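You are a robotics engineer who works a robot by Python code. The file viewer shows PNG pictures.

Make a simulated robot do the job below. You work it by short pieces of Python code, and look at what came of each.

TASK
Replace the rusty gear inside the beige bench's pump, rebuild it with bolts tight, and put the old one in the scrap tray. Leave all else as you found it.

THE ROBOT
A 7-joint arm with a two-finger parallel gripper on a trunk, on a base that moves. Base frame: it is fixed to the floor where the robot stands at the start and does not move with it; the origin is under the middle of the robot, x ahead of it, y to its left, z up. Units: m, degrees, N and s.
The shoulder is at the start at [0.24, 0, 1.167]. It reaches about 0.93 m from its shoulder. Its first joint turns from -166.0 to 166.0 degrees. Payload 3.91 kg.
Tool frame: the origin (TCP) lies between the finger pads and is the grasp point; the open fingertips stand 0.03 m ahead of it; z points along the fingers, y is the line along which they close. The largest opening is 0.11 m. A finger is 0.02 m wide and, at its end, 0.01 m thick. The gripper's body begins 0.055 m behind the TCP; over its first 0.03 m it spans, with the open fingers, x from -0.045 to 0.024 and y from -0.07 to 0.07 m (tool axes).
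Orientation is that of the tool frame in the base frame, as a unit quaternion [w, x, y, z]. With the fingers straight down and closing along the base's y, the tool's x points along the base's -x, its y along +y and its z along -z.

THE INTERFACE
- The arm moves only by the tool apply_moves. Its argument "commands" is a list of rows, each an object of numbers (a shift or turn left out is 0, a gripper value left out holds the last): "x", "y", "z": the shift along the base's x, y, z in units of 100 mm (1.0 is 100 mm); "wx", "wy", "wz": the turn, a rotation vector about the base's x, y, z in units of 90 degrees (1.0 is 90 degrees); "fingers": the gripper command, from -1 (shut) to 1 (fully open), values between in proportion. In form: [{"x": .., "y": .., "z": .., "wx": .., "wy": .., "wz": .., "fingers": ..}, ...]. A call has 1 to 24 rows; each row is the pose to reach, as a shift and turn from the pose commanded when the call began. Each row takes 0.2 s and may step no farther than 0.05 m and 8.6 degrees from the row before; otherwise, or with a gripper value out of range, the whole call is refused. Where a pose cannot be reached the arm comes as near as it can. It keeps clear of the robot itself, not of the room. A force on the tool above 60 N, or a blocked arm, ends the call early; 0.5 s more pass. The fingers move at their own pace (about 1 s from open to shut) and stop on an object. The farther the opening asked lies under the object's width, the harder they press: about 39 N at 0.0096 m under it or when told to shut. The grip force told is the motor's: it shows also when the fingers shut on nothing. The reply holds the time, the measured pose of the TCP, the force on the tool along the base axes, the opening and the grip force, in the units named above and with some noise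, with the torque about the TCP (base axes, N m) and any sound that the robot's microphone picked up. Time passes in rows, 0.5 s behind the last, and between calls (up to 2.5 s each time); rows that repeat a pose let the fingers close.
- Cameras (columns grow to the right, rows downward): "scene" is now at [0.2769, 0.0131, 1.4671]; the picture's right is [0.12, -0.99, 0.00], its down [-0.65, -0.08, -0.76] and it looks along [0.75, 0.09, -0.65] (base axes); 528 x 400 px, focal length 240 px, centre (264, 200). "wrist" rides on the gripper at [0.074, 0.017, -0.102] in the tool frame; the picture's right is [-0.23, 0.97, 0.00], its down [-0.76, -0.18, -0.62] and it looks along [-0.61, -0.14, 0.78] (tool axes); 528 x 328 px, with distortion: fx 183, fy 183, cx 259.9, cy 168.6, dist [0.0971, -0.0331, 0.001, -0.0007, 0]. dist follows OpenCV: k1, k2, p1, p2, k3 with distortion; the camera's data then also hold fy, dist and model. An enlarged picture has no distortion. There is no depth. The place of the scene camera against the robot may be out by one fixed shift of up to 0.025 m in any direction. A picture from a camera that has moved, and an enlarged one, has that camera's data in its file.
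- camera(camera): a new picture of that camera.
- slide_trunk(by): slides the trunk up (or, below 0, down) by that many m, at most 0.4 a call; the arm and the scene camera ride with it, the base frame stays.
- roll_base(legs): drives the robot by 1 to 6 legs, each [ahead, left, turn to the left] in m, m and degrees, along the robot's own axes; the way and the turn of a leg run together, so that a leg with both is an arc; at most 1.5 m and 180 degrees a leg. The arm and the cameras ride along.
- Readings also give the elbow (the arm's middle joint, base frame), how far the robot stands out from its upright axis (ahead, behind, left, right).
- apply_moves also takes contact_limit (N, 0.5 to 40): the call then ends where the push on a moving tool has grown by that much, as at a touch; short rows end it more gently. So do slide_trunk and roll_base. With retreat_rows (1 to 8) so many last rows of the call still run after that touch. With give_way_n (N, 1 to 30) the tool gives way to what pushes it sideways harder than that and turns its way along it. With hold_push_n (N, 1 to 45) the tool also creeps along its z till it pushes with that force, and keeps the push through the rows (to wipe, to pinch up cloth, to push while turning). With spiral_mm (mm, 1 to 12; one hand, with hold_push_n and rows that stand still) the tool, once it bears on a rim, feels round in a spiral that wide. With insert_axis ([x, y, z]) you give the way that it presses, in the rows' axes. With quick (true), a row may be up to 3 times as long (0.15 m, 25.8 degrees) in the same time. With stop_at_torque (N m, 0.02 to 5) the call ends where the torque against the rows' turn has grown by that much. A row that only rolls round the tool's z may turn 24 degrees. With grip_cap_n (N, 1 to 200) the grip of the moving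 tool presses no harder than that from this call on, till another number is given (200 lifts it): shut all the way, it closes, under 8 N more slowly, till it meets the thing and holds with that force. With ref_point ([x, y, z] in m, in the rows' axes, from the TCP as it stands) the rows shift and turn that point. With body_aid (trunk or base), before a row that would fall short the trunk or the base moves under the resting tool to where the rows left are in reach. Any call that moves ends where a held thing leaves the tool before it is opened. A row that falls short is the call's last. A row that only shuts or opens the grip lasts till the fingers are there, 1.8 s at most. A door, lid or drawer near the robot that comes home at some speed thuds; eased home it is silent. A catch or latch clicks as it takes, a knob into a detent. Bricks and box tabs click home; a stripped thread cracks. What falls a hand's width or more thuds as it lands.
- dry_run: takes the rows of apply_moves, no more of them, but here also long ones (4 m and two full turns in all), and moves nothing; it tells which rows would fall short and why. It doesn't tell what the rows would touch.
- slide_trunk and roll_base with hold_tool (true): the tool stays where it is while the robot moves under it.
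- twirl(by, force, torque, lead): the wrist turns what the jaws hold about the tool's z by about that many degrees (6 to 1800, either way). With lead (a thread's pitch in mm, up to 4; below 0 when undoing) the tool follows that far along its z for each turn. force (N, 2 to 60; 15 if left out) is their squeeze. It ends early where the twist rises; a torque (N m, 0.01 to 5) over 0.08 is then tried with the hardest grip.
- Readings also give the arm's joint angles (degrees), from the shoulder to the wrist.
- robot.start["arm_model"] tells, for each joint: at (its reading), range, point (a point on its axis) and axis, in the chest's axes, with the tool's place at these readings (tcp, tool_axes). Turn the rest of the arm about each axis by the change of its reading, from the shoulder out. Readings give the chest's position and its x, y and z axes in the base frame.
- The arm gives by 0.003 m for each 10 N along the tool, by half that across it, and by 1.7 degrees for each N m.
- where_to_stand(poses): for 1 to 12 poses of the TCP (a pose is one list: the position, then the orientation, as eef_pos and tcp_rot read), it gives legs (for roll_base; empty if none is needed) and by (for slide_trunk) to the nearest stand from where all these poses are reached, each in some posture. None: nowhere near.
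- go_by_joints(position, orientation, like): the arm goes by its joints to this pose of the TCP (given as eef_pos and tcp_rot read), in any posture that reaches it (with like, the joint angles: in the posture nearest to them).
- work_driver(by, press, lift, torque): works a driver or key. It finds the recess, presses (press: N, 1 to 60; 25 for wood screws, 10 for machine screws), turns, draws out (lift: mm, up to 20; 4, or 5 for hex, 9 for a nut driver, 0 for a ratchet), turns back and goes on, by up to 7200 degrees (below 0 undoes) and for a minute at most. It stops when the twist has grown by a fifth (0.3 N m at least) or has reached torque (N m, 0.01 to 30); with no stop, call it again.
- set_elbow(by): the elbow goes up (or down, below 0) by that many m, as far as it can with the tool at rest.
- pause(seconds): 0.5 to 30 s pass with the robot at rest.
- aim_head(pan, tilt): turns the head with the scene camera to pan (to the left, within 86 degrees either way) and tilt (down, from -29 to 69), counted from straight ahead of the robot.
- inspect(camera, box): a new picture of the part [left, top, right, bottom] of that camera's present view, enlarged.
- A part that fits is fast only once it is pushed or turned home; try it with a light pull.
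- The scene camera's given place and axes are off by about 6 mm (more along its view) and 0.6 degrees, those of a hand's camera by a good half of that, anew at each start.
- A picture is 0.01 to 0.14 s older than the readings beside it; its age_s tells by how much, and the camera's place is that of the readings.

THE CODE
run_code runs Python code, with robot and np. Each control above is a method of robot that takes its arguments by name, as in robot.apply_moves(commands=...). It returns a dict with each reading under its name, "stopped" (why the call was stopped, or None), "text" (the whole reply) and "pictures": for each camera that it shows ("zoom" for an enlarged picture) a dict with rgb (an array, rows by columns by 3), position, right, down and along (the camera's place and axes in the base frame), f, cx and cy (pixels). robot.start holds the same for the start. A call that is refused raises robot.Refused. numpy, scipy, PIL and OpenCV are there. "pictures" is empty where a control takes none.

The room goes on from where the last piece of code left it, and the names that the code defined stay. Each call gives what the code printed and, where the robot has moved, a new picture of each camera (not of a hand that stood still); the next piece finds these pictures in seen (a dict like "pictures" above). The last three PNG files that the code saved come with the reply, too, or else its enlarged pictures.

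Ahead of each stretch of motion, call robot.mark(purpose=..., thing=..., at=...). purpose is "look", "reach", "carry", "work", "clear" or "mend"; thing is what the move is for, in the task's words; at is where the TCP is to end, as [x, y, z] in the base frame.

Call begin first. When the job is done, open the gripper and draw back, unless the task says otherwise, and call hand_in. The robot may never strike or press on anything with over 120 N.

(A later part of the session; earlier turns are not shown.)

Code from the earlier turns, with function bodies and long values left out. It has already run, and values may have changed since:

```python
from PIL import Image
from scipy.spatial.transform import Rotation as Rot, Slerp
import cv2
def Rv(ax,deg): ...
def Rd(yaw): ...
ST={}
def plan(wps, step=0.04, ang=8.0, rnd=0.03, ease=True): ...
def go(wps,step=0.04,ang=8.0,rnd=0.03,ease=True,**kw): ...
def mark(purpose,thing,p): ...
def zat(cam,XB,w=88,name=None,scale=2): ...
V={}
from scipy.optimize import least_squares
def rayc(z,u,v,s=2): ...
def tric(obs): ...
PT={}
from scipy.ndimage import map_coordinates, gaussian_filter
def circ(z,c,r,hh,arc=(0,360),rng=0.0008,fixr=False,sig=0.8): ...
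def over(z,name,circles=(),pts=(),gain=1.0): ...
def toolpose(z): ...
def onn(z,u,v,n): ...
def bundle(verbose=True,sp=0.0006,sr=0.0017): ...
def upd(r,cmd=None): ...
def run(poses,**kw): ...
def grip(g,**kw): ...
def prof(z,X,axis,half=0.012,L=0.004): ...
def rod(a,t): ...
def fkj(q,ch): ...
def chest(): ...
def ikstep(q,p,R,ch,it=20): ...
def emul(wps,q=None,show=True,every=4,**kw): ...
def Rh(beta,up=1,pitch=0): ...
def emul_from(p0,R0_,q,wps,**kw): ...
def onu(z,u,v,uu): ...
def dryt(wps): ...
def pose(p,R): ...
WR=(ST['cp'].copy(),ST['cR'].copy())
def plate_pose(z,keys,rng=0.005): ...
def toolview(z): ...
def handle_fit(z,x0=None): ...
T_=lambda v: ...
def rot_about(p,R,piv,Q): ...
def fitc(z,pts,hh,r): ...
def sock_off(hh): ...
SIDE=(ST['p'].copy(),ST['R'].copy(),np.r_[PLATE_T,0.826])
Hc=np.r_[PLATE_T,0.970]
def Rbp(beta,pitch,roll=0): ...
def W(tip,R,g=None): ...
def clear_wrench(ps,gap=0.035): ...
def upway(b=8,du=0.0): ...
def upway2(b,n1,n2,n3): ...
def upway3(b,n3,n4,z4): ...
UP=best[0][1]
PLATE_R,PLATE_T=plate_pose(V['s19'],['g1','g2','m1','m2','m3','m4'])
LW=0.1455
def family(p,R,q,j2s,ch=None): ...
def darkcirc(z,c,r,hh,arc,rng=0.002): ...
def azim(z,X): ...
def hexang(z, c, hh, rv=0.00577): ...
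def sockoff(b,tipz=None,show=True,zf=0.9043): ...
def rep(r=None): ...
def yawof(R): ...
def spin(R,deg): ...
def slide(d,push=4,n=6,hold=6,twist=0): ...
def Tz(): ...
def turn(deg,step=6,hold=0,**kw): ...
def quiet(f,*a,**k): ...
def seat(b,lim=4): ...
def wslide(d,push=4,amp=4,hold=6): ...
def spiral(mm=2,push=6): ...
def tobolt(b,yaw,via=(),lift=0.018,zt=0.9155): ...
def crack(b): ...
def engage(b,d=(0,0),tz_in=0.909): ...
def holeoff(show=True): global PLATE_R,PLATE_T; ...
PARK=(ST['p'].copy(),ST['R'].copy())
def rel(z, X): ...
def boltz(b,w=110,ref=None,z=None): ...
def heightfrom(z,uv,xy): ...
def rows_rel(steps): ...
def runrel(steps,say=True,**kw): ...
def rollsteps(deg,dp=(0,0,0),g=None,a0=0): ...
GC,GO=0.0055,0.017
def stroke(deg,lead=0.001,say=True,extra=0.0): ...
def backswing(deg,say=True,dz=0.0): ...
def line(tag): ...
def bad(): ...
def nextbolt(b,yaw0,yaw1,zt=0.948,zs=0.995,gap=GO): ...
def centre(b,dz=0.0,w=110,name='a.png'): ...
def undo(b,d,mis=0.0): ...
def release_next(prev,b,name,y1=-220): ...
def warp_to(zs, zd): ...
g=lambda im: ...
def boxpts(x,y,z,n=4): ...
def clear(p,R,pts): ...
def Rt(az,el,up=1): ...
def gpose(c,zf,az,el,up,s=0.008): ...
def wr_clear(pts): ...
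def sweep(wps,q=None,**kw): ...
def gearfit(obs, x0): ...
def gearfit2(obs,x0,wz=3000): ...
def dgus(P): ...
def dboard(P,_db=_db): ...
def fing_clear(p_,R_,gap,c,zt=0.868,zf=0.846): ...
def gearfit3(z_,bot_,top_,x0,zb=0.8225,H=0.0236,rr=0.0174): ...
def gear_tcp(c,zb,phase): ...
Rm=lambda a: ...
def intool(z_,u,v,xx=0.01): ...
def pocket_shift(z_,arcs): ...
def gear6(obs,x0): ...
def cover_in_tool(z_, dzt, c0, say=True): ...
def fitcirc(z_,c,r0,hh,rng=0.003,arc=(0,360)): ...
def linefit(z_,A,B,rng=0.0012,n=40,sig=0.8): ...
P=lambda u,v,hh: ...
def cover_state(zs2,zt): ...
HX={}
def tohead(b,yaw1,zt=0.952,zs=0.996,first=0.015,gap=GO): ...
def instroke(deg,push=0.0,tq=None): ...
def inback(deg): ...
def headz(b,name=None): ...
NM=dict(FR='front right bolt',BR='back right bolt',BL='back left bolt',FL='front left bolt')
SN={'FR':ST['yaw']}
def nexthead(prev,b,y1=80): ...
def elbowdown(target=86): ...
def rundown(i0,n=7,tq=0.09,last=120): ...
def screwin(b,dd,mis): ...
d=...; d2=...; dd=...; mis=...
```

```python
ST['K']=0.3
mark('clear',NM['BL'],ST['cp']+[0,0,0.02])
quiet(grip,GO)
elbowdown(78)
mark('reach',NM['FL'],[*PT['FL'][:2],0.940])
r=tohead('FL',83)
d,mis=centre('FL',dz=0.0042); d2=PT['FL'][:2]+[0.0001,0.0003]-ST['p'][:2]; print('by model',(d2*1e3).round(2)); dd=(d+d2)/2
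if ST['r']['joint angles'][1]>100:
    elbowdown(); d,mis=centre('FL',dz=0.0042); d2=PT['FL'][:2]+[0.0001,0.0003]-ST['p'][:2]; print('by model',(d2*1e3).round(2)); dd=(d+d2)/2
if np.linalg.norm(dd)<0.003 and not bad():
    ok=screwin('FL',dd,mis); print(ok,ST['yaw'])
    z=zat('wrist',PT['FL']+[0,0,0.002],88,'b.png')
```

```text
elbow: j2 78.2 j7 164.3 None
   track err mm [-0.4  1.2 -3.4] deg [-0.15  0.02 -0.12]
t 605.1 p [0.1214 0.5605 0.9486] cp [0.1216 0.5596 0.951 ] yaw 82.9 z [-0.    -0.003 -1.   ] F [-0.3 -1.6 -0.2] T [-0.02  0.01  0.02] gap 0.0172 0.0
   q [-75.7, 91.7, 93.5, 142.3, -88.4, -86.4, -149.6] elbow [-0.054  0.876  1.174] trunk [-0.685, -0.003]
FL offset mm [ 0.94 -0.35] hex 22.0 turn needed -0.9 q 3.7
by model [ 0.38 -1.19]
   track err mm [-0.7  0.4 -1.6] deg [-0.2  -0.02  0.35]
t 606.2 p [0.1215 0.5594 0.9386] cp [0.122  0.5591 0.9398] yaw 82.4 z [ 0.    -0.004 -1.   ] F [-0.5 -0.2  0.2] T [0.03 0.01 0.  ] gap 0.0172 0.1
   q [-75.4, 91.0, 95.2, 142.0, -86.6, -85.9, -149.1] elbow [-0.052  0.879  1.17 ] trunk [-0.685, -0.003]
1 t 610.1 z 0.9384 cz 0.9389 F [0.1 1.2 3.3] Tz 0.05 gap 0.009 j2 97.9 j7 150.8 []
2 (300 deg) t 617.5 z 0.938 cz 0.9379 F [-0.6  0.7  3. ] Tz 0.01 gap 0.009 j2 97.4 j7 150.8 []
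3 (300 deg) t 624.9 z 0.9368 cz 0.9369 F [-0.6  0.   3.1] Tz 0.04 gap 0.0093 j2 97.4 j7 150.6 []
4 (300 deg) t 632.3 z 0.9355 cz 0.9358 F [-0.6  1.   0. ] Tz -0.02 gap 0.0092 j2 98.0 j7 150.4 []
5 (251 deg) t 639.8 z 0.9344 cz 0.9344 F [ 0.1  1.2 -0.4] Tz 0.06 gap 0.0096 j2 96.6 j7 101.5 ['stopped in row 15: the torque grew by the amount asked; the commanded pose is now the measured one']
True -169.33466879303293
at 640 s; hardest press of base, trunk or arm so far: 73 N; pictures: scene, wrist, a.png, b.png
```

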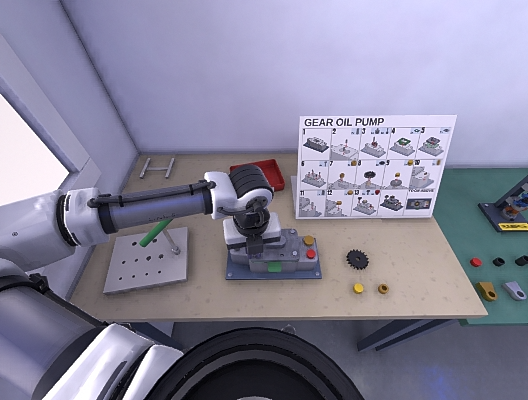

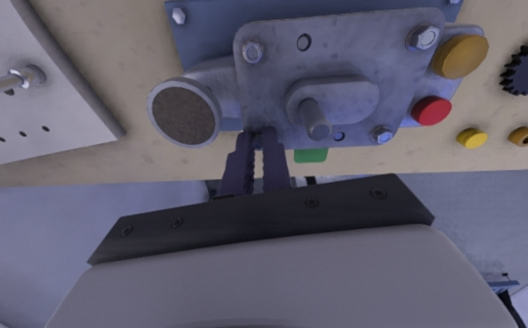

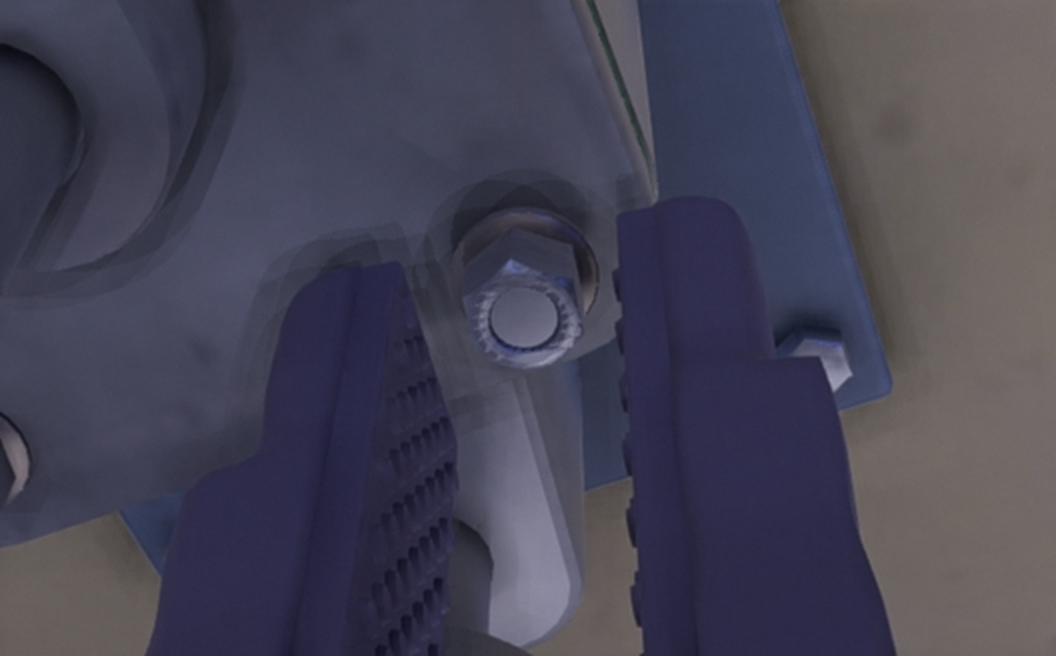

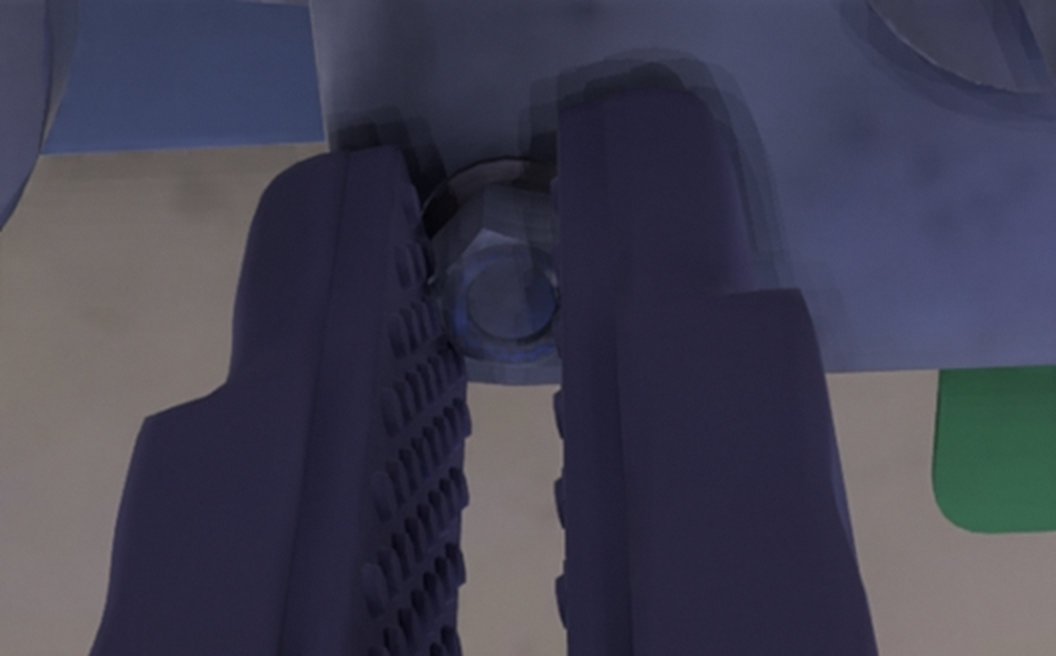

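```python
print(PARK,LW,SIDE,WR,PLATE_T,Hc,SN)
V['wr_s']=z=zat('scene',[0.165,0.7725,0.915],w=110,name='a.png')
over(z,'a.png',pts=[[0.165,0.7725,0.971],[0.1655,0.7724,0.8402]]+[list(np.array([0.164,0.7725,0.971])+s_*np.array([np.cos(np.radians(-30)),np.sin(np.radians(-30)),0])) for s_ in (-0.05,0.05)])
print(len(UP),UP[0],UP[-1])
for k in ('w36','w40','w30','w23'):
    print(k,V[k]['tcp'],yawof(V[k]['R']))
Image.fromarray(np.vstack([np.hstack([V['w36']['rgb'],V['w40']['rgb']]),np.hstack([V['w30']['rgb'],V['w23']['rgb']])])).save('b.png')
```

```text
(array([0.1627, 0.7721, 0.9706]), array([[-0.8663,  0.4995, -0.0023],
       [ 0.4995,  0.8663, -0.0009],
       [ 0.0015, -0.002 , -1.    ]])) 0.1455 (array([0.1387, 0.7686, 0.9014]), array([[-0.0741,  0.118 ,  0.9902],
       [-0.0203, -0.9929,  0.1168],
       [ 0.997 , -0.0115,  0.076 ]]), array([0.1655, 0.7723, 0.826 ])) (array([0.3653, 0.885 , 0.8543]), array([[-0.099 ,  0.9951,  0.0002],
       [ 0.9951,  0.099 ,  0.0012],
       [ 0.0012,  0.0003, -1.    ]])) [0.1655 0.7724] [0.1655 0.7723 0.97  ] {'FR': np.float64(-167.4093564005476), 'BR': np.float64(-45.381703460133295), 'BL': np.float64(-225.68543195455567), 'FL': np.float64(-169.33466879303293)}
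31 (array([0.138 , 0.7689, 0.8991]), array([[-0.004 ,  0.1443,  0.9895],
       [-0.005 , -0.9895,  0.1443],
       [ 1.    , -0.0044,  0.0047]]), 0.045) (array([0.1655, 0.7723, 1.027 ]), array([[-0.1219,  0.9925, -0.    ],
       [ 0.9925,  0.1219, -0.    ],
       [-0.    , -0.    , -1.    ]]), None)
w36 [0.1217 0.56   0.9419] 79.1444102869805
w40 [0.1537 0.5099 0.9611] -89.06464290812403
w30 [0.1209 0.5587 0.9475] -101.18761456703159
w23 [0.1223 0.56   1.0619] -44.962850346220236
at 640 s; hardest press of base, trunk or arm so far: 73 N; pictures: a.png, b.png
```

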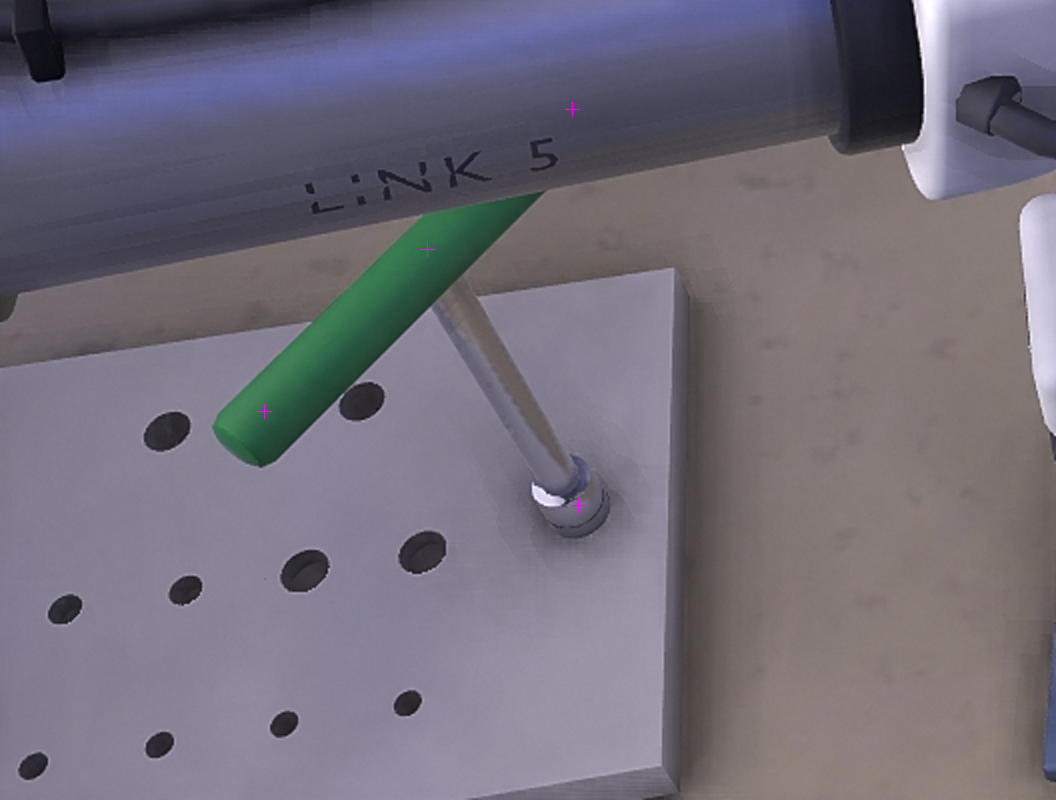

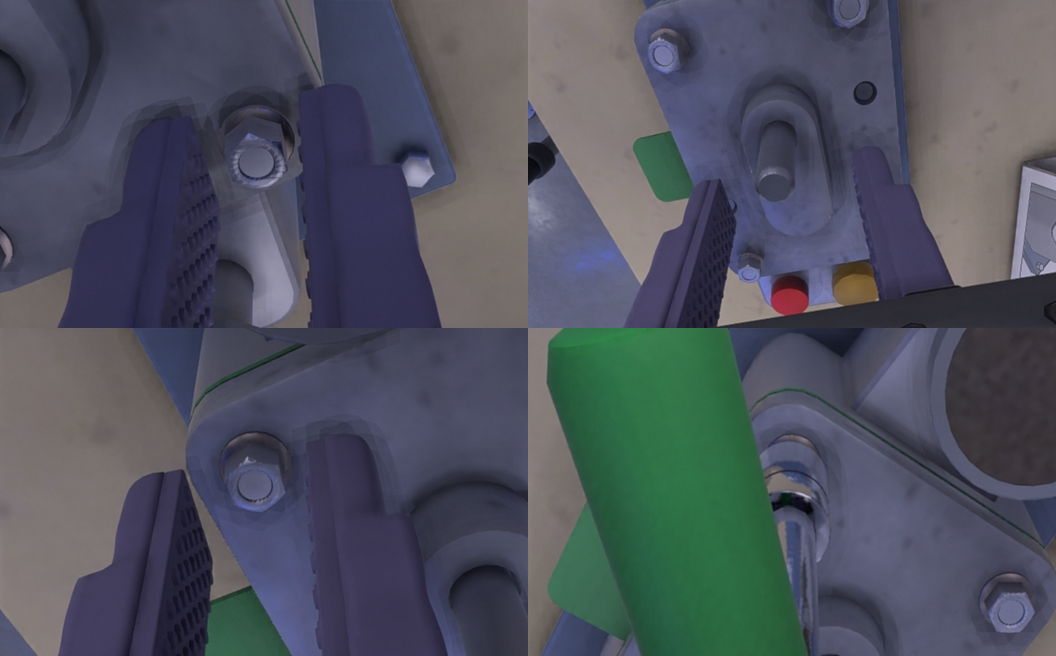

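```python
ST['K']=0.3
mark('clear',NM['FL'],ST['cp']+[0,0,0.02])
quiet(grip,GO)
elbowdown(78)
WP=np.array([0.1645,0.7725,0.971])
mark('reach','wrench',WP)
p0=ST['cp'].copy(); y0=ST['yaw']
wps=[(p0+[0,0,0.015],ST['cR'],None),([0.122,0.565,0.985],Rd(y0+15),0.034),([0.135,0.63,1.02],Rd(y0+60)),([0.155,0.72,1.04],Rd(y0+110)),([*WP[:2],1.04],Rd(-30)),([*WP[:2],1.016],Rd(-30))]
o=emul(wps,step=0.03,ang=8,every=6)
r=go(wps,step=0.03,ang=14,rnd=0.015,quick=True); ST['yaw']=-30
V['wr_hov']=z=zat('wrist',[0.165,0.7725,0.95],w=260,name='a.png')
V['wr_s2']=z=zat('scene',[0.165,0.7725,0.93],w=110,name='b.png')
```

```text
elbow: j2 80.2 j7 103.3 None
0 [-76.  81.  89. 142. -86. -98. 103.] 0.0 elbow [-0.05  0.87  1.11] wrist [0.12 0.56 1.16]
6 [ -82.   84.   79.  139.  -95. -101.   65.] 0.0 elbow [-0.09  0.89  1.14] wrist [0.13 0.61 1.22]
12 [ -90.   87.   77.  130.  -97. -102.   34.] 0.0 elbow [-0.14  0.89  1.16] wrist [0.15 0.69 1.24]
18 [ -94.   88.   79.  120.  -94. -101.    4.] 0.0 elbow [-0.17  0.9   1.16] wrist [0.16 0.77 1.23]
19 [ -94.   87.   80.  121.  -93. -100.    4.] 0.0 elbow [-0.17  0.9   1.16] wrist [0.16 0.77 1.22]
   track err mm [-0.9 -1.6 -0.8] deg [ 0.13 -0.03 -0.05]
t 645.7 p [0.1636 0.7709 1.0152] cp [0.1642 0.772  1.0158] yaw -30.1 z [ 0.001  0.002 -1.   ] F [ 0.2 -0.5 -0.1] T [-0.01  0.01  0.01] gap 0.0342 0.0
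   q [-95.0, 92.3, 82.7, 120.8, -95.6, -95.2, 3.7] elbow [-0.175  0.901  1.184] trunk [-0.683, 0.0]
at 646 s; hardest press of base, trunk or arm so far: 73 N; pictures: scene, wrist, a.png, b.png
```

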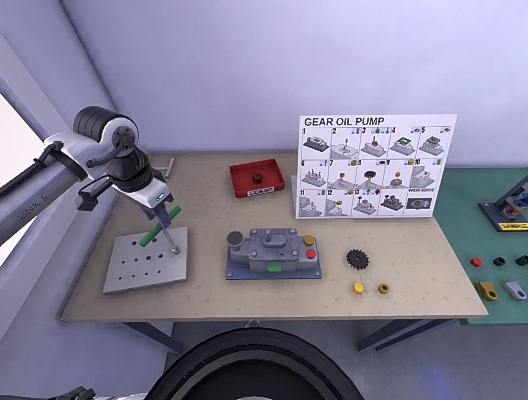

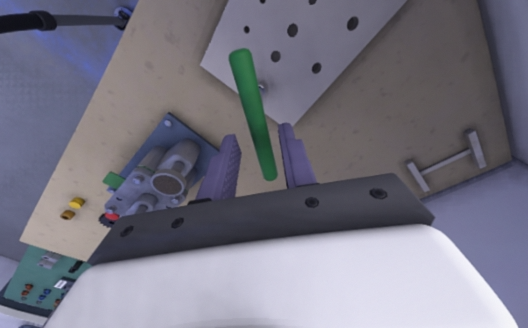

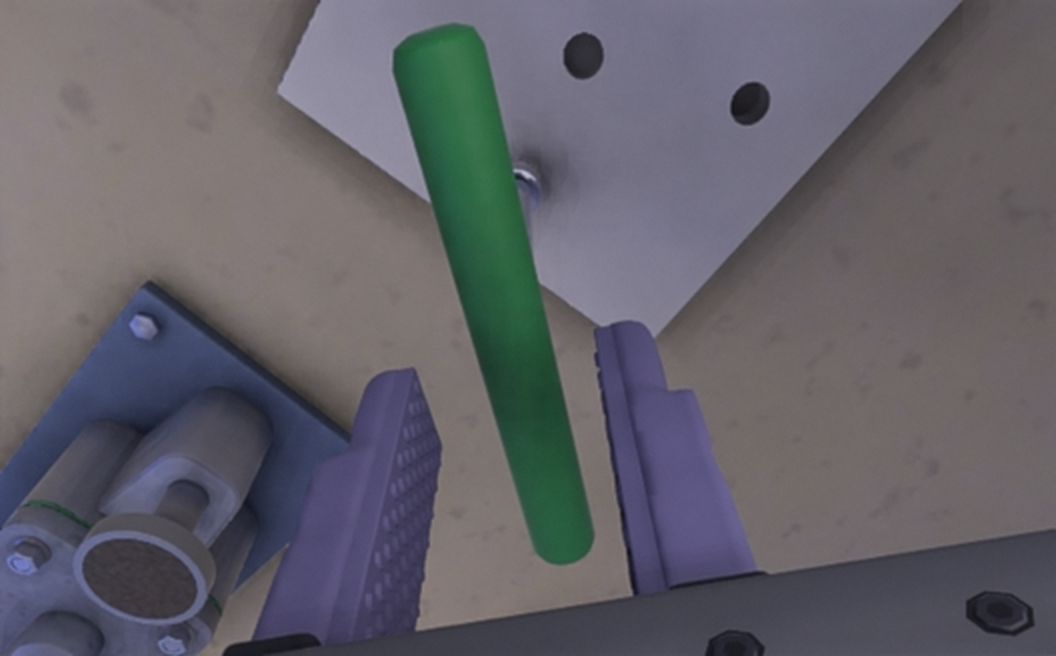

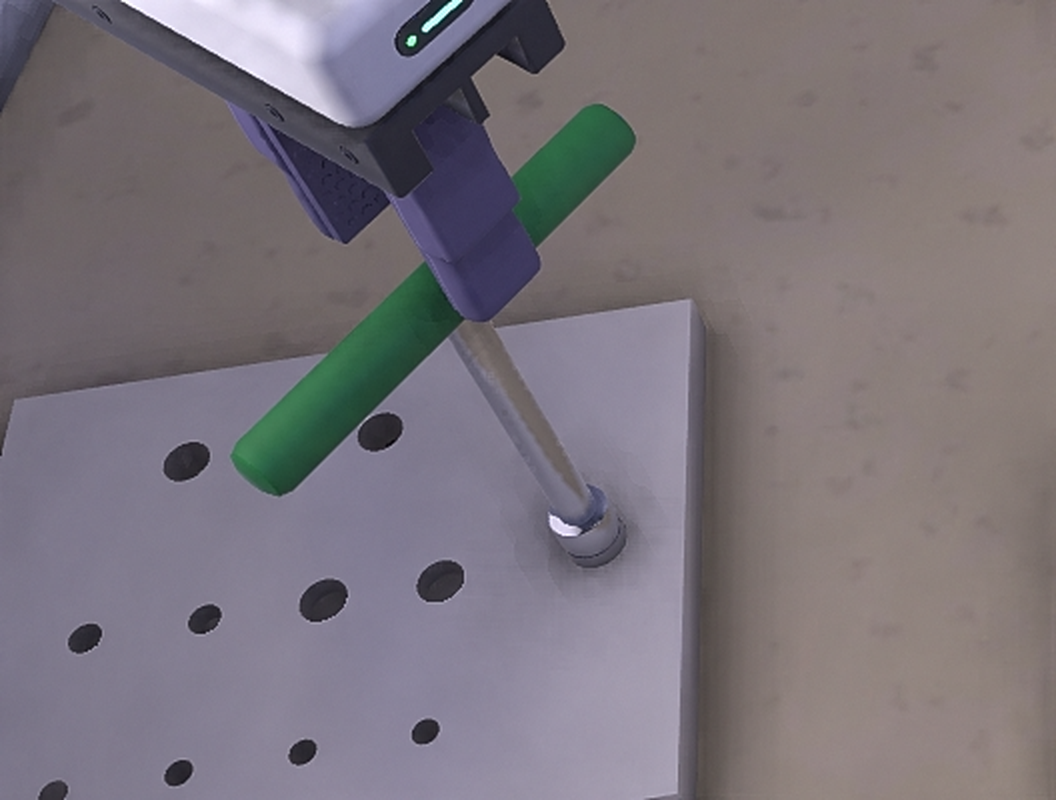

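```python
def green_edges(z_):
    im=z_['rgb'].astype(float); g=im[...,1]-(im[...,0]+im[...,2])/2; g=gaussian_filter(g/(im.sum(2)/3+15),0.7)
    up=cv2.resize(g,None,fx=2,fy=2,interpolation=cv2.INTER_CUBIC); m=(up>0.3).astype(np.uint8)
    cs,_=cv2.findContours(m,cv2.RETR_EXTERNAL,cv2.CHAIN_APPROX_NONE); return [c[:,0,:]+0.5 for c in cs if len(c)>150]
def fit_handle(zs,x0):
    # axis line: centre, yaw, slope, radius; uses the long sides only
    data=[]
    for z_ in zs:
        P=np.vstack(green_edges(z_))[::4]; rays=[rayc(z_,u,v) for u,v in P]; data.append((rays[0][0],np.array([d for o,d in rays])))
    def geo(x):
        e=np.array([np.cos(x[3])*np.cos(x[4]),np.sin(x[3])*np.cos(x[4]),np.sin(x[4])]); out=[]
        for o,D in data:
            N=np.cross(D,e); N/=np.linalg.norm(N,axis=1)[:,None]; dist=np.abs(N@(x[:3]-o))
            w=x[:3]-o; b=D@e; s=(b*(D@w)-e@w)/(1-b*b); out.append((dist,s))
        return out
    def res(x):
        return np.r_[np.concatenate([(d-x[5])*(np.abs(s)<0.046) for d,s in geo(x)]),(x[:3]-x0[:3])@[np.cos(x0[3]),np.sin(x0[3]),0]]
    s=least_squares(res,x0,loss='cauchy',f_scale=0.0002,x_scale=[1e-3]*3+[1e-2]*2+[1e-3]); x=s.x
    ends=[(round(float(s_.min()),4),round(float(s_.max()),4)) for d,s_ in geo(x)]
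    return x,ends
x,ends=fit_handle([V['wr_hov'],V['wr_s2']],np.array([*WP,np.radians(-30),0,0.008])); print(x[:3].round(4),np.degrees(x[3:5]).round(2),x[5].round(4),ends)
z=V['wr_s2']; a_=azim(z,np.r_[PLATE_T,0.84]); print(darkcirc(z,np.r_[PLATE_T,0.84],0.0084,0.8402,(a_-65,a_+65),0.003))
print(tric([(V['wr_s2'],257,473),(V['wr_hov'],437,45)]))
print('shaft in scene',onn(z,472,330,0.1645),onn(z,570,505,0.1655))
```

```text
[-0.2856 -0.0071  0.7575] [32.48 -1.56] -0.8296 [(0.7346, 0.9372), (0.8721, 1.0643)]
(array([0.1667, 0.7741]), np.float64(2.968349471725667))
(array([0.1126, 0.8011, 0.9702]), [0.1, 0.1])
shaft in scene [0.1645 0.7726 0.9494] [0.1655 0.7747 0.8577]
at 646 s; hardest press of base, trunk or arm so far: 73 N; pictures: none, as the robot has not moved
```

```python
def fit_handle(zs,x0):
    data=[]
    for z_ in zs:
        P=np.vstack(green_edges(z_))[::4]; rays=[rayc(z_,u,v) for u,v in P]; data.append([rays[0][0],np.array([d for o,d in rays])])
    def geo(x):
        e=np.array([np.cos(x[3])*np.cos(x[4]),np.sin(x[3])*np.cos(x[4]),np.sin(x[4])]); out=[]
        for o,D in data:
            N=np.cross(D,e); N/=np.linalg.norm(N,axis=1)[:,None]; dist=np.abs(N@(x[:3]-o))
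            w=x[:3]-o; b=D@e; s=(b*(D@w)-e@w)/(1-b*b); out.append((dist,s))
        return out
    for dd_,(d,s) in zip(data,geo(x0)): dd_.append(dd_[1][d<0.013]); dd_[1]=dd_[1][(np.abs(d-0.008)<0.0035)&(np.abs(s)<0.045)]
    full=[dd_.pop() for dd_ in data]
    res=lambda x: np.r_[np.concatenate([(d-x[5]) for d,s in geo(x)]),(x[:3]-x0[:3])@[np.cos(x0[3]),np.sin(x0[3]),0]]
    s=least_squares(res,x0,loss='cauchy',f_scale=0.0003,x_scale=[1e-3]*3+[1e-2]*2+[1e-3]); x=s.x
    for dd_,f_ in zip(data,full): dd_[1]=f_
    ends=[(round(float(s_.min()),4),round(float(s_.max()),4)) for d,s_ in geo(x)]
    return x,ends,np.median(np.abs(s.fun))
x,ends,e=fit_handle([V['wr_hov'],V['wr_s2']],np.array([*WP,np.radians(-30),0,0.008])); print(x[:3].round(4),np.degrees(x[3:5]).round(2),x[5].round(4),ends,e)
HF=x; print('tool',toolpose(V['wr_hov'])[0])
```

```text
[0.1639 0.7714 0.9705] [-29.99   0.02] 0.0075 [(-0.0614, 0.0606), (-0.0609, 0.0591)] 0.0001281272340182692
tool [0.1633 0.7709 1.0154]
at 646 s; hardest press of base, trunk or arm so far: 73 N; pictures: none, as the robot has not moved
```

```python
ST['K']=0.3
Hh=np.array([0.1638,0.7716,0.9707]); hd=np.array([np.cos(np.radians(-30)),np.sin(np.radians(-30)),0])
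Rw=Rv(hd,0.7)@Rd(-30); print(Rw[:,2])
r=go([(Hh,Rw,0.028)],step=0.02)
r=grip(0.0)
PARK2=(ST['p'].copy(),ST['R'].copy())
if 0.012<r['finger_gap']<0.017:
    mark('carry','wrench',[*PT['FL'][:2],0.905+LW])
    r=go([(ST['cp']-Rw[:,2]*0.03,None)],step=0.008)
    V['wr_up']=zs_=zat('scene',[0.165,0.7725,0.88],w=66,name='a.png')
    V['wr_upw']=zw_=zat('wrist',[0.165,0.7725,0.87],w=88,name='b.png')
    tipz=ST['p'][2]-LW; g=ST['p']+ST['R'][:,2]*LW
    for z_,arcw in ((zs_,(-65,65)),(zw_,(-75,30))):
        a_=azim(z_,g); rs,qs=darkcirc(z_,g,0.008,tipz+0.020,(a_+arcw[0],a_+arcw[1]),0.003); print(z_['cam'],rs,qs,'off the tool axis mm',((rs-g[:2])*1e3).round(2), (rel(z_,np.r_[rs,tipz+0.02])*1e3).round(2) if z_ is zw_ else '')
```

```text
[ 0.0061  0.0106 -0.9999]
   track err mm [-0.3 -0.5 -0.8] deg [ 0.05 -0.03 -0.06]
t 646.9 p [0.1635 0.7711 0.9699] cp [0.1637 0.7714 0.9705] yaw -30.1 z [ 0.007  0.011 -1.   ] F [ 0.7 -0.1 -0.1] T [ 0.    0.   -0.01] gap 0.0283 0.1
   q [-95.4, 89.2, 88.4, 121.8, -89.4, -91.7, 3.5] elbow [-0.173  0.895  1.163] trunk [-0.683, 0.0]
   track err mm [-0.3 -0.5 -0.5] deg [ 0.03 -0.03 -0.04]
t 647.9 p [0.1634 0.771  0.9699] cp [0.1636 0.7713 0.9703] yaw -30.1 z [ 0.007  0.011 -1.   ] F [-0.9 -0.5  0.3] T [ 0.01  0.02 -0.03] gap 0.0159 38.7
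   q [-95.3, 89.2, 88.4, 121.8, -89.5, -91.7, 3.5] elbow [-0.173  0.895  1.163] trunk [-0.683, 0.0]
   >> mean force: [-0.02, 0.28, -0.15]
   track err mm [-0.7  0.8 -0.4] deg [ 0.01  0.02 -0.07]
t 649.4 p [0.1627 0.7717 0.9999] cp [0.1632 0.7712 1.0002] yaw -30.1 z [ 0.006  0.011 -1.   ] F [ 0.4 -0.1 -1.6] T [0.01 0.01 0.  ] gap 0.0159 39.1
   q [-95.4, 90.9, 84.6, 121.8, -92.9, -94.1, 3.5] elbow [-0.175  0.898  1.178] trunk [-0.683, 0.0]
scene [0.1623 0.7724] 14.570174034148966 off the tool axis mm [-1.32 -0.97] 
wrist [0.161  0.7726] 19.492110800935883 off the tool axis mm [-2.64 -0.72] [-2.39 -0.49]
at 649 s; hardest press of base, trunk or arm so far: 73 N; pictures: scene, wrist, a.png, b.png
```

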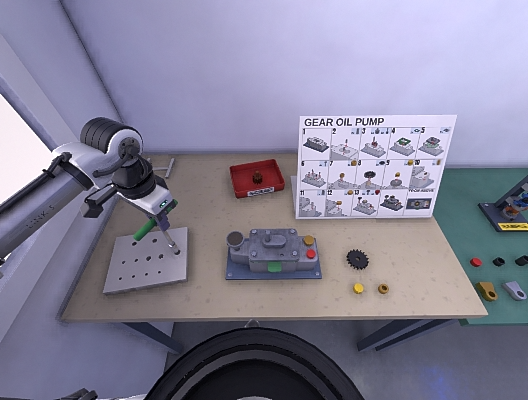

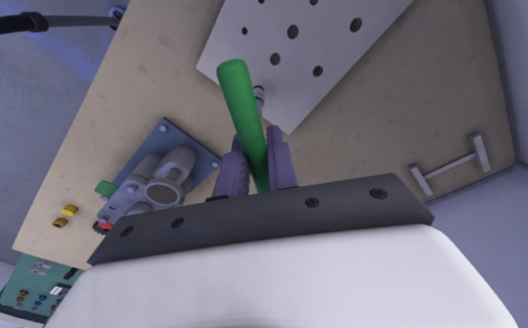

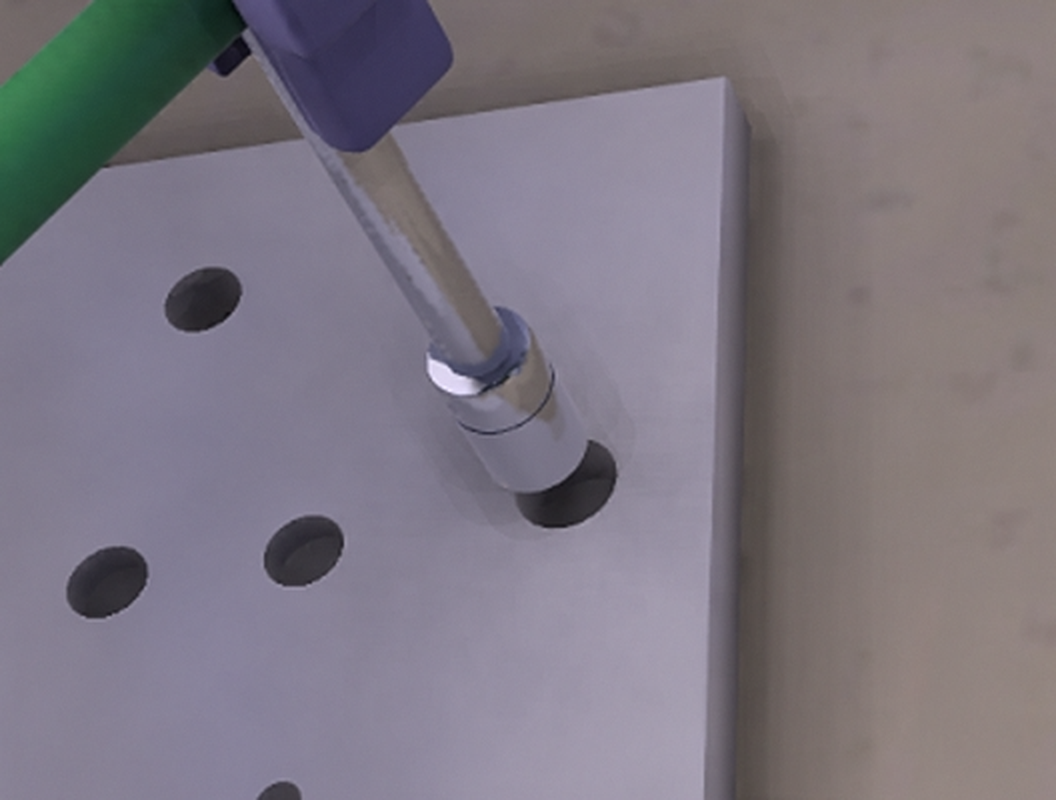

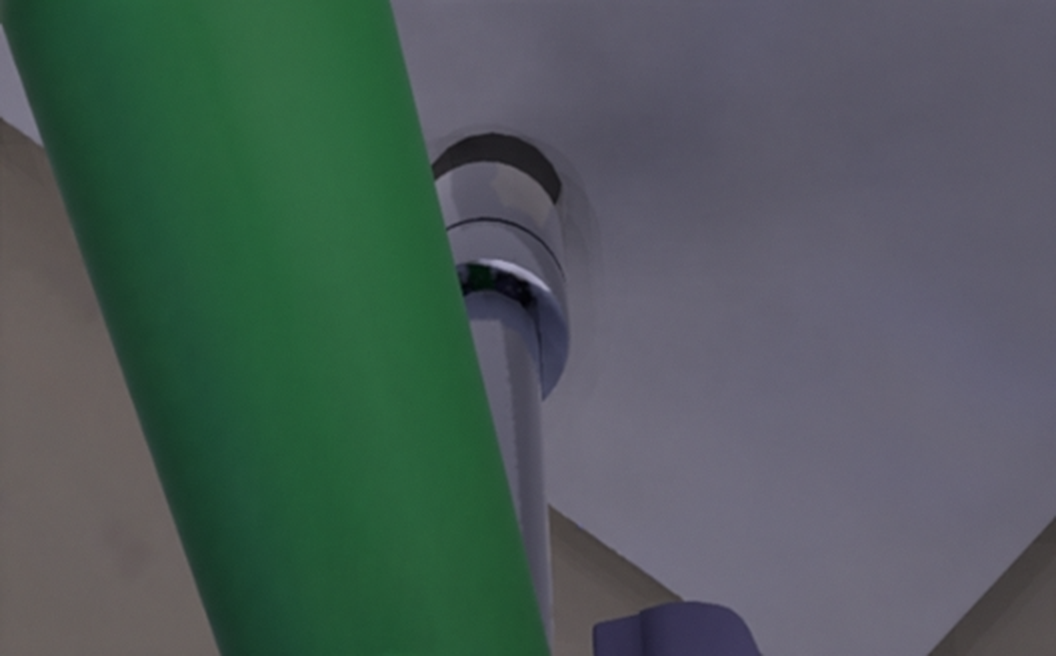

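```python
zs_,zw_=V['wr_up'],V['wr_upw']
# plate hole seen in both cameras ties the two views together
hs=fitcirc(zs_,[0.1665,0.774],0.0084,0.8402,0.0015,arc=(150,330)); hw=fitcirc(zw_,[0.1655,0.7724],0.0084,0.8402,0.002,arc=(90,190)); print(hs,hw)
for dz in (-0.002,-0.001,0,0.001,0.002):
    tipz=ST['p'][2]-LW+dz; g=ST['p']+ST['R'][:,2]*LW-[0.002,0.001,0]; o_=[]
    for z_,arcw in ((zs_,(-65,65)),(zw_,(-75,30))):
        a_=azim(z_,g); rs,qs=darkcirc(z_,g,0.008,tipz+0.020,(a_+arcw[0],a_+arcw[1]),0.003); o_.append(rs)
    pt,Rt_=toolpose(zw_)
    print(dz,'scene',(o_[0]-[0.001,0.0012]).round(4),'wrist',o_[1].round(4),'tool',(Rt_.T@(np.r_[o_[1],tipz+0.02]-pt)*1e3).round(2))
for b in PT:
    if b in ('FL','FR','BL','BR'):
        z=zat('scene',PT[b],44); HX[b]=hexang(z,PT[b]+[0.001,0.001,0],0.9107); print(b,HX[b],SN[b]%60)
z=zat('scene',[0.14,0.51,0.9],w=88,name='c.png')
```

```text
(array([0.1674, 0.775 , 0.8402]), np.float64(0.009715764795442942), 6.979276981871942e-05) (array([0.1704, 0.7646, 0.8402]), np.float64(0.01665623285731754), 6.451766728845016e-05)
-0.002 scene [0.1624 0.772 ] wrist [0.1614 0.7723] tool [  1.3   -1.8  127.35]
-0.001 scene [0.1618 0.7716] wrist [0.1612 0.7725] tool [  1.55  -1.7  126.35]
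0 scene [0.1613 0.7712] wrist [0.161  0.7727] tool [  1.8   -1.6  125.35]
0.001 scene [0.1608 0.7708] wrist [0.1608 0.7728] tool [  2.08  -1.53 124.35]
0.002 scene [0.1602 0.7704] wrist [0.1606 0.773 ] tool [  2.36  -1.46 123.35]
BL (np.float64(20.0), array([0.1855, 0.561 ]), np.float64(5.920893240497006)) 14.314568045444332
BR (np.float64(14.0), array([0.1871, 0.4628]), np.float64(6.417404349239878)) 14.618296539866705
FL (np.float64(18.0), array([0.1234, 0.5602]), np.float64(5.861281604557212)) 10.665331206967068
FR (np.float64(12.0), array([0.1249, 0.462 ]), np.float64(6.479184107396943)) 12.590643599452392
at 649 s; hardest press of base, trunk or arm so far: 73 N; pictures: c.png
```

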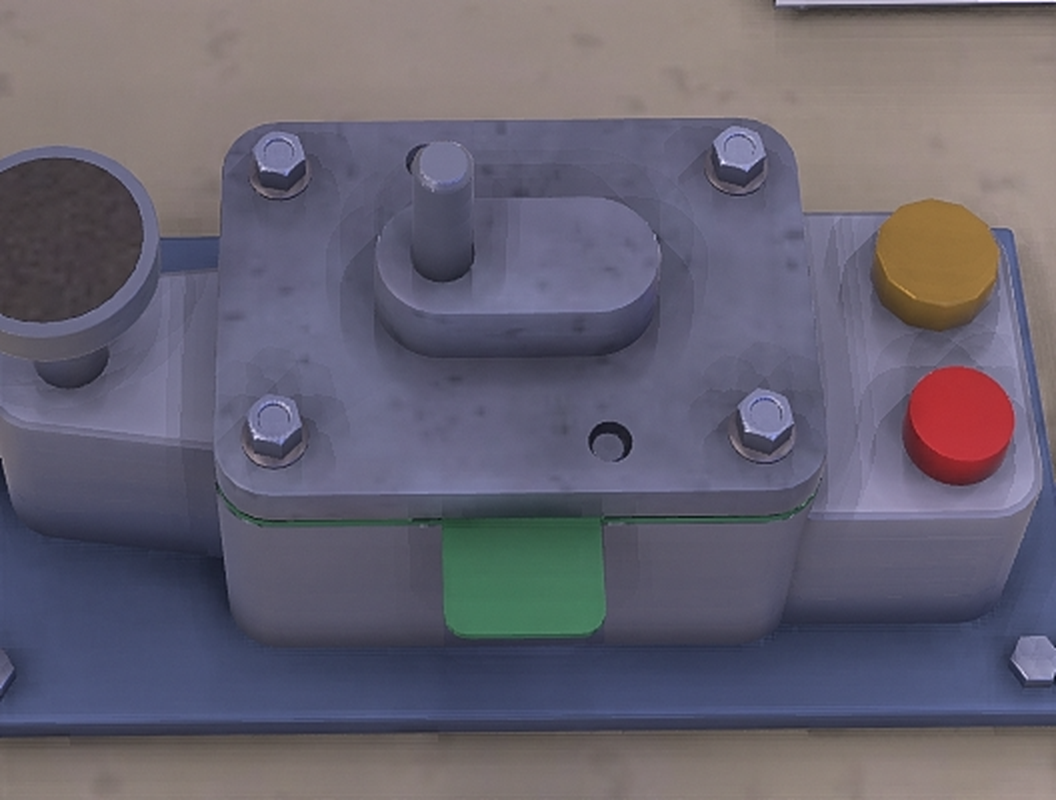

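```python
for k in ('w3_f','w2_a'):
    z=V[k]; z.setdefault('cam','wrist')
    for b in ('FL','FR'):
        try: print(k,b,hexang(z,PT[b],0.9107))
        except Exception as e: print(e)
TIP=np.array([0.00185,-0.00195,LW]); ax=TIP/np.linalg.norm(TIP); RWT=Rot.from_rotvec(np.cross([0,0,1],ax)).as_matrix()
def wpose(T,yaw):
    R_=Rd(yaw)@RWT.T; return np.array(T,float)-R_@TIP,R_
def wtip(cmd=False): return (ST['cp']+ST['cR']@TIP) if cmd else (ST['p']+ST['R']@TIP)
def sockoff(b,tipz=None,show=True,zf=0.9043):
    B=PT[b]; g=wtip(); tipz=g[2] if tipz is None else tipz
    zs_=zat('scene',B+[0,0,0.01],44); zw_=zat('wrist',B+[0,0,0.01],88); out=[]
    a_=azim(zs_,B); fs=circ(zs_,B[:2]+[0.0008,0.0008],0.00657,zf,arc=(a_-50,a_+50),rng=0.0014,fixr=True); rs,qs=darkcirc(zs_,g+[0.001,0.001,0],0.008,tipz+0.020,(a_-65,a_+65),0.003)
    a_=azim(zw_,B); fw=darkcirc(zw_,B,0.00657,zf,(a_-55,a_+25),0.002); rw,qw=darkcirc(zw_,g,0.008,tipz+0.020,(a_-75,a_+30),0.003)
    os_,ow=rs-fs[0][:2],rw-fw[0]
    print(b,'socket-bolt mm: scene',(os_*1e3).round(2),round(qs),round(fs[2]*1e3,2),'wrist',(ow*1e3).round(2),round(qw),round(fw[1]),'model',((g[:2]-B[:2])*1e3).round(2),'tip z',round(g[2],4))
    if show:
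        over(zs_,'a.png',circles=[(fs[0],0.00657),(np.r_[rs,tipz+0.02],0.008)]); over(zw_,'b.png',circles=[(np.r_[fw[0],zf],0.00657),(np.r_[rw,tipz+0.02],0.008)],gain=1.3)
    return os_,ow
ST['K']=0.4
yw=18-60; t=PT['FL'][:2]
wps=[wpose([0.16,0.765,0.91],-30),wpose([0.11,0.68,0.945],-36),wpose([0.115,0.58,0.945],yw),wpose([*t,0.932],yw),wpose([*t,0.9155],yw)]
ps=plan(wps,step=0.03,rnd=0.01); T=np.array([a+b@TIP for a,b,_ in ps]); print('strainer clearance',np.hypot(np.maximum(np.linalg.norm(T[:,:2]-[0.152,0.605],axis=1)-0.03,0),np.maximum(T[:,2]-0.931,0)).min().round(3))
o=emul(wps,step=0.03,rnd=0.01,every=5)
r=go(wps,step=0.03,rnd=0.01)
o1,o2=sockoff('FL')
```

```text
w3_f FL (np.float64(34.0), array([0.1216, 0.5592]), np.float64(4.8127084538596705))
w3_f FR (np.float64(33.0), array([0.1229, 0.4616]), np.float64(5.614745150513902))
w2_a FL (np.float64(33.0), array([0.122 , 0.5586]), np.float64(4.4503617385101375))
w2_a FR (np.float64(32.0), array([0.1235, 0.4604]), np.float64(5.0691911018348765))
strainer clearance 0.017
0 [-95.  92.  82. 122. -95. -95.   3.] 0.0 elbow [-0.18  0.9   1.19] wrist [0.16 0.77 1.22]
5 [ -94.   97.   69.  135. -109.  -98.   -7.] 0.0 elbow [-0.17  0.89  1.23] wrist [0.11 0.67 1.3 ]
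10 [ -77.  101.   75.  140. -108.  -91.  -23.] 0.0 elbow [-0.07  0.87  1.25] wrist [0.12 0.56 1.27]
   track err mm [-1.7 -0.9 -0.9] deg [-0.05  0.09  0.03]
t 652.0 p [0.12   0.5581 1.0602] cp [0.121  0.5586 1.0607] yaw -42.0 z [ 0.017  0.001 -1.   ] F [ 0.7 -0.1 -1.6] T [-0.01 -0.02  0.  ] gap 0.0159 39.2
   q [-76.9, 101.7, 74.8, 140.5, -108.2, -90.0, -23.3] elbow [-0.061  0.873  1.252] trunk [-0.683, 0.0]
FL socket-bolt mm: scene [-1.11 -0.5 ] 19 0.09 wrist [-1.71 -1.69] 14 8 model [-1.88 -1.01] tip z 0.9146
at 652 s; hardest press of base, trunk or arm so far: 73 N; pictures: scene, wrist, a.png, b.png
```

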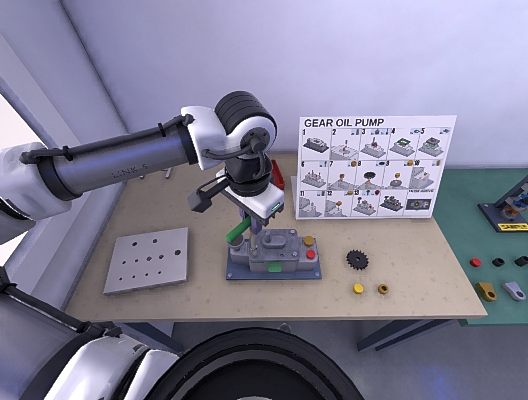

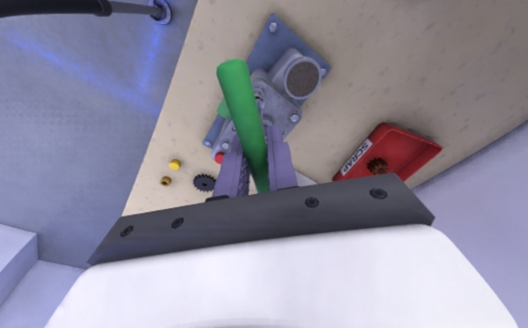

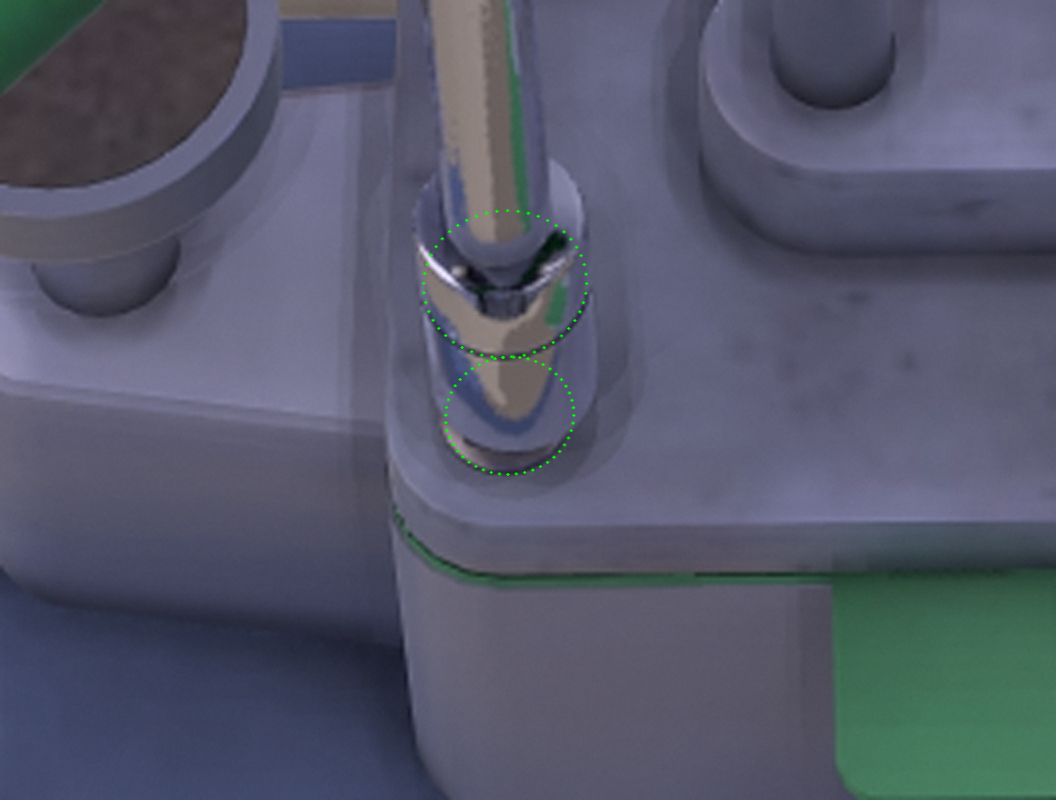

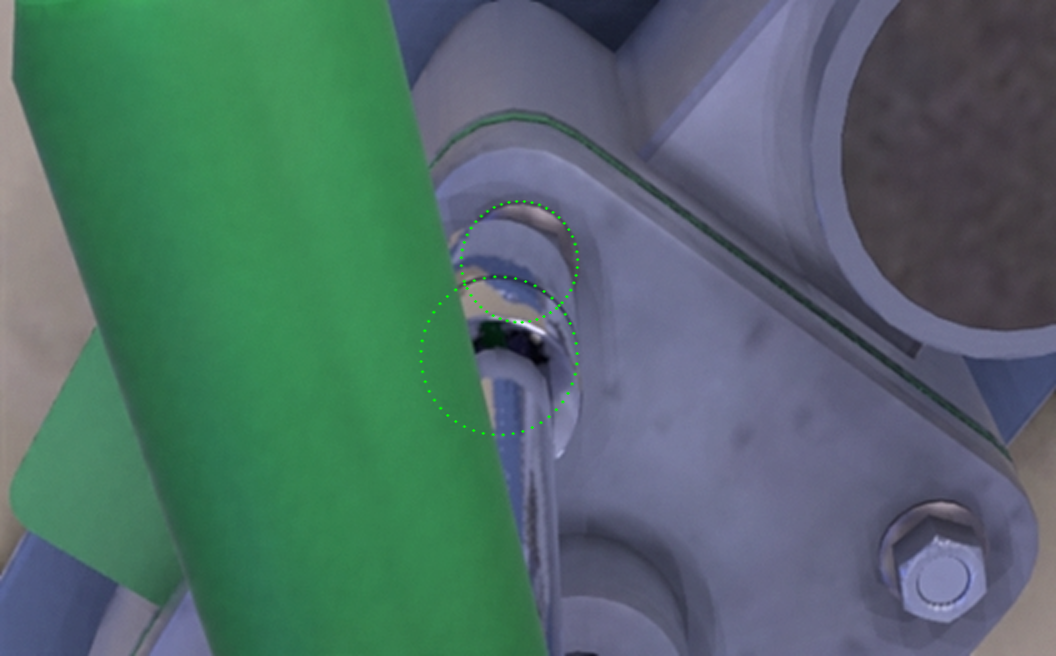

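```python
elbowdown(88)
def wgo(dT,dyaw=0,**kw):
    T=wtip(True)+np.array(dT,float); R_=Rv([0,0,1],dyaw)@ST['cR']; return go([(T-R_@TIP,R_)],**kw)
def wturn(deg,step=3,hold=0,**kw):
    T=wtip(True); R0_=ST['cR'].copy(); n=int(np.ceil(abs(deg)/step)); Rs=[Rv([0,0,1],deg*s)@R0_ for s in list(np.linspace(0,1,n+1)[1:])+[1]*hold]
    return run([(T-R_@TIP,R_,None) for R_ in Rs],**kw)
def wengage(b,d):
    ST['K']=0.0; T=wtip(True); R_=ST['cR'].copy(); T1=T+[d[0],d[1],0]
    r=go([(T1+[0,0,-0.0005]-R_@TIP,R_),(np.r_[T1[:2],0.9025]-R_@TIP,R_)],step=0.002,rnd=0,contact_limit=5); tz=wtip()[2]; print('tip z',tz.round(4)); return tz
o1,o2=sockoff('FL',show=False); o=(o1-[0.0001,0.0003]+o2+[0.0001,0.0003])/2
mark('work',NM['FL'],[*PT['FL'][:2],0.905+LW])
tz=wengage('FL',-o*0.9-[0.0004,0])
o1,o2=sockoff('FL')
```

```text
elbow: j2 89.0 j7 -26.9 None
FL socket-bolt mm: scene [-0.93 -0.1 ] 22 0.14 wrist [-1.54 -1.3 ] 14 7 model [-1.86 -0.47] tip z 0.9151
t 654.4 p [0.1222 0.5597 1.0589] cp [0.1201 0.5586 1.0587] yaw -42.0 z [ 0.017 -0.    -1.   ] F [ 0.2 -0.2 -1. ] T [-0.04  0.   -0.01] gap 0.0159 38.9
   q [-74.6, 92.7, 72.2, 140.2, -104.6, -98.8, -25.3] elbow [-0.049  0.876  1.199] trunk [-0.685, -0.002]
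   >> stopped in row 4: the force on the tool changed by as much as was asked; the commanded pose now lies on the row's line, as far along as the tool got
tip z 0.9134
FL socket-bolt mm: scene [0.17 1.24] 20 0.03 wrist [-0.02  0.52] 12 4 model [0.4  0.49] tip z 0.9134
at 654 s; hardest press of base, trunk or arm so far: 73 N; pictures: scene, wrist, a.png, b.png
```

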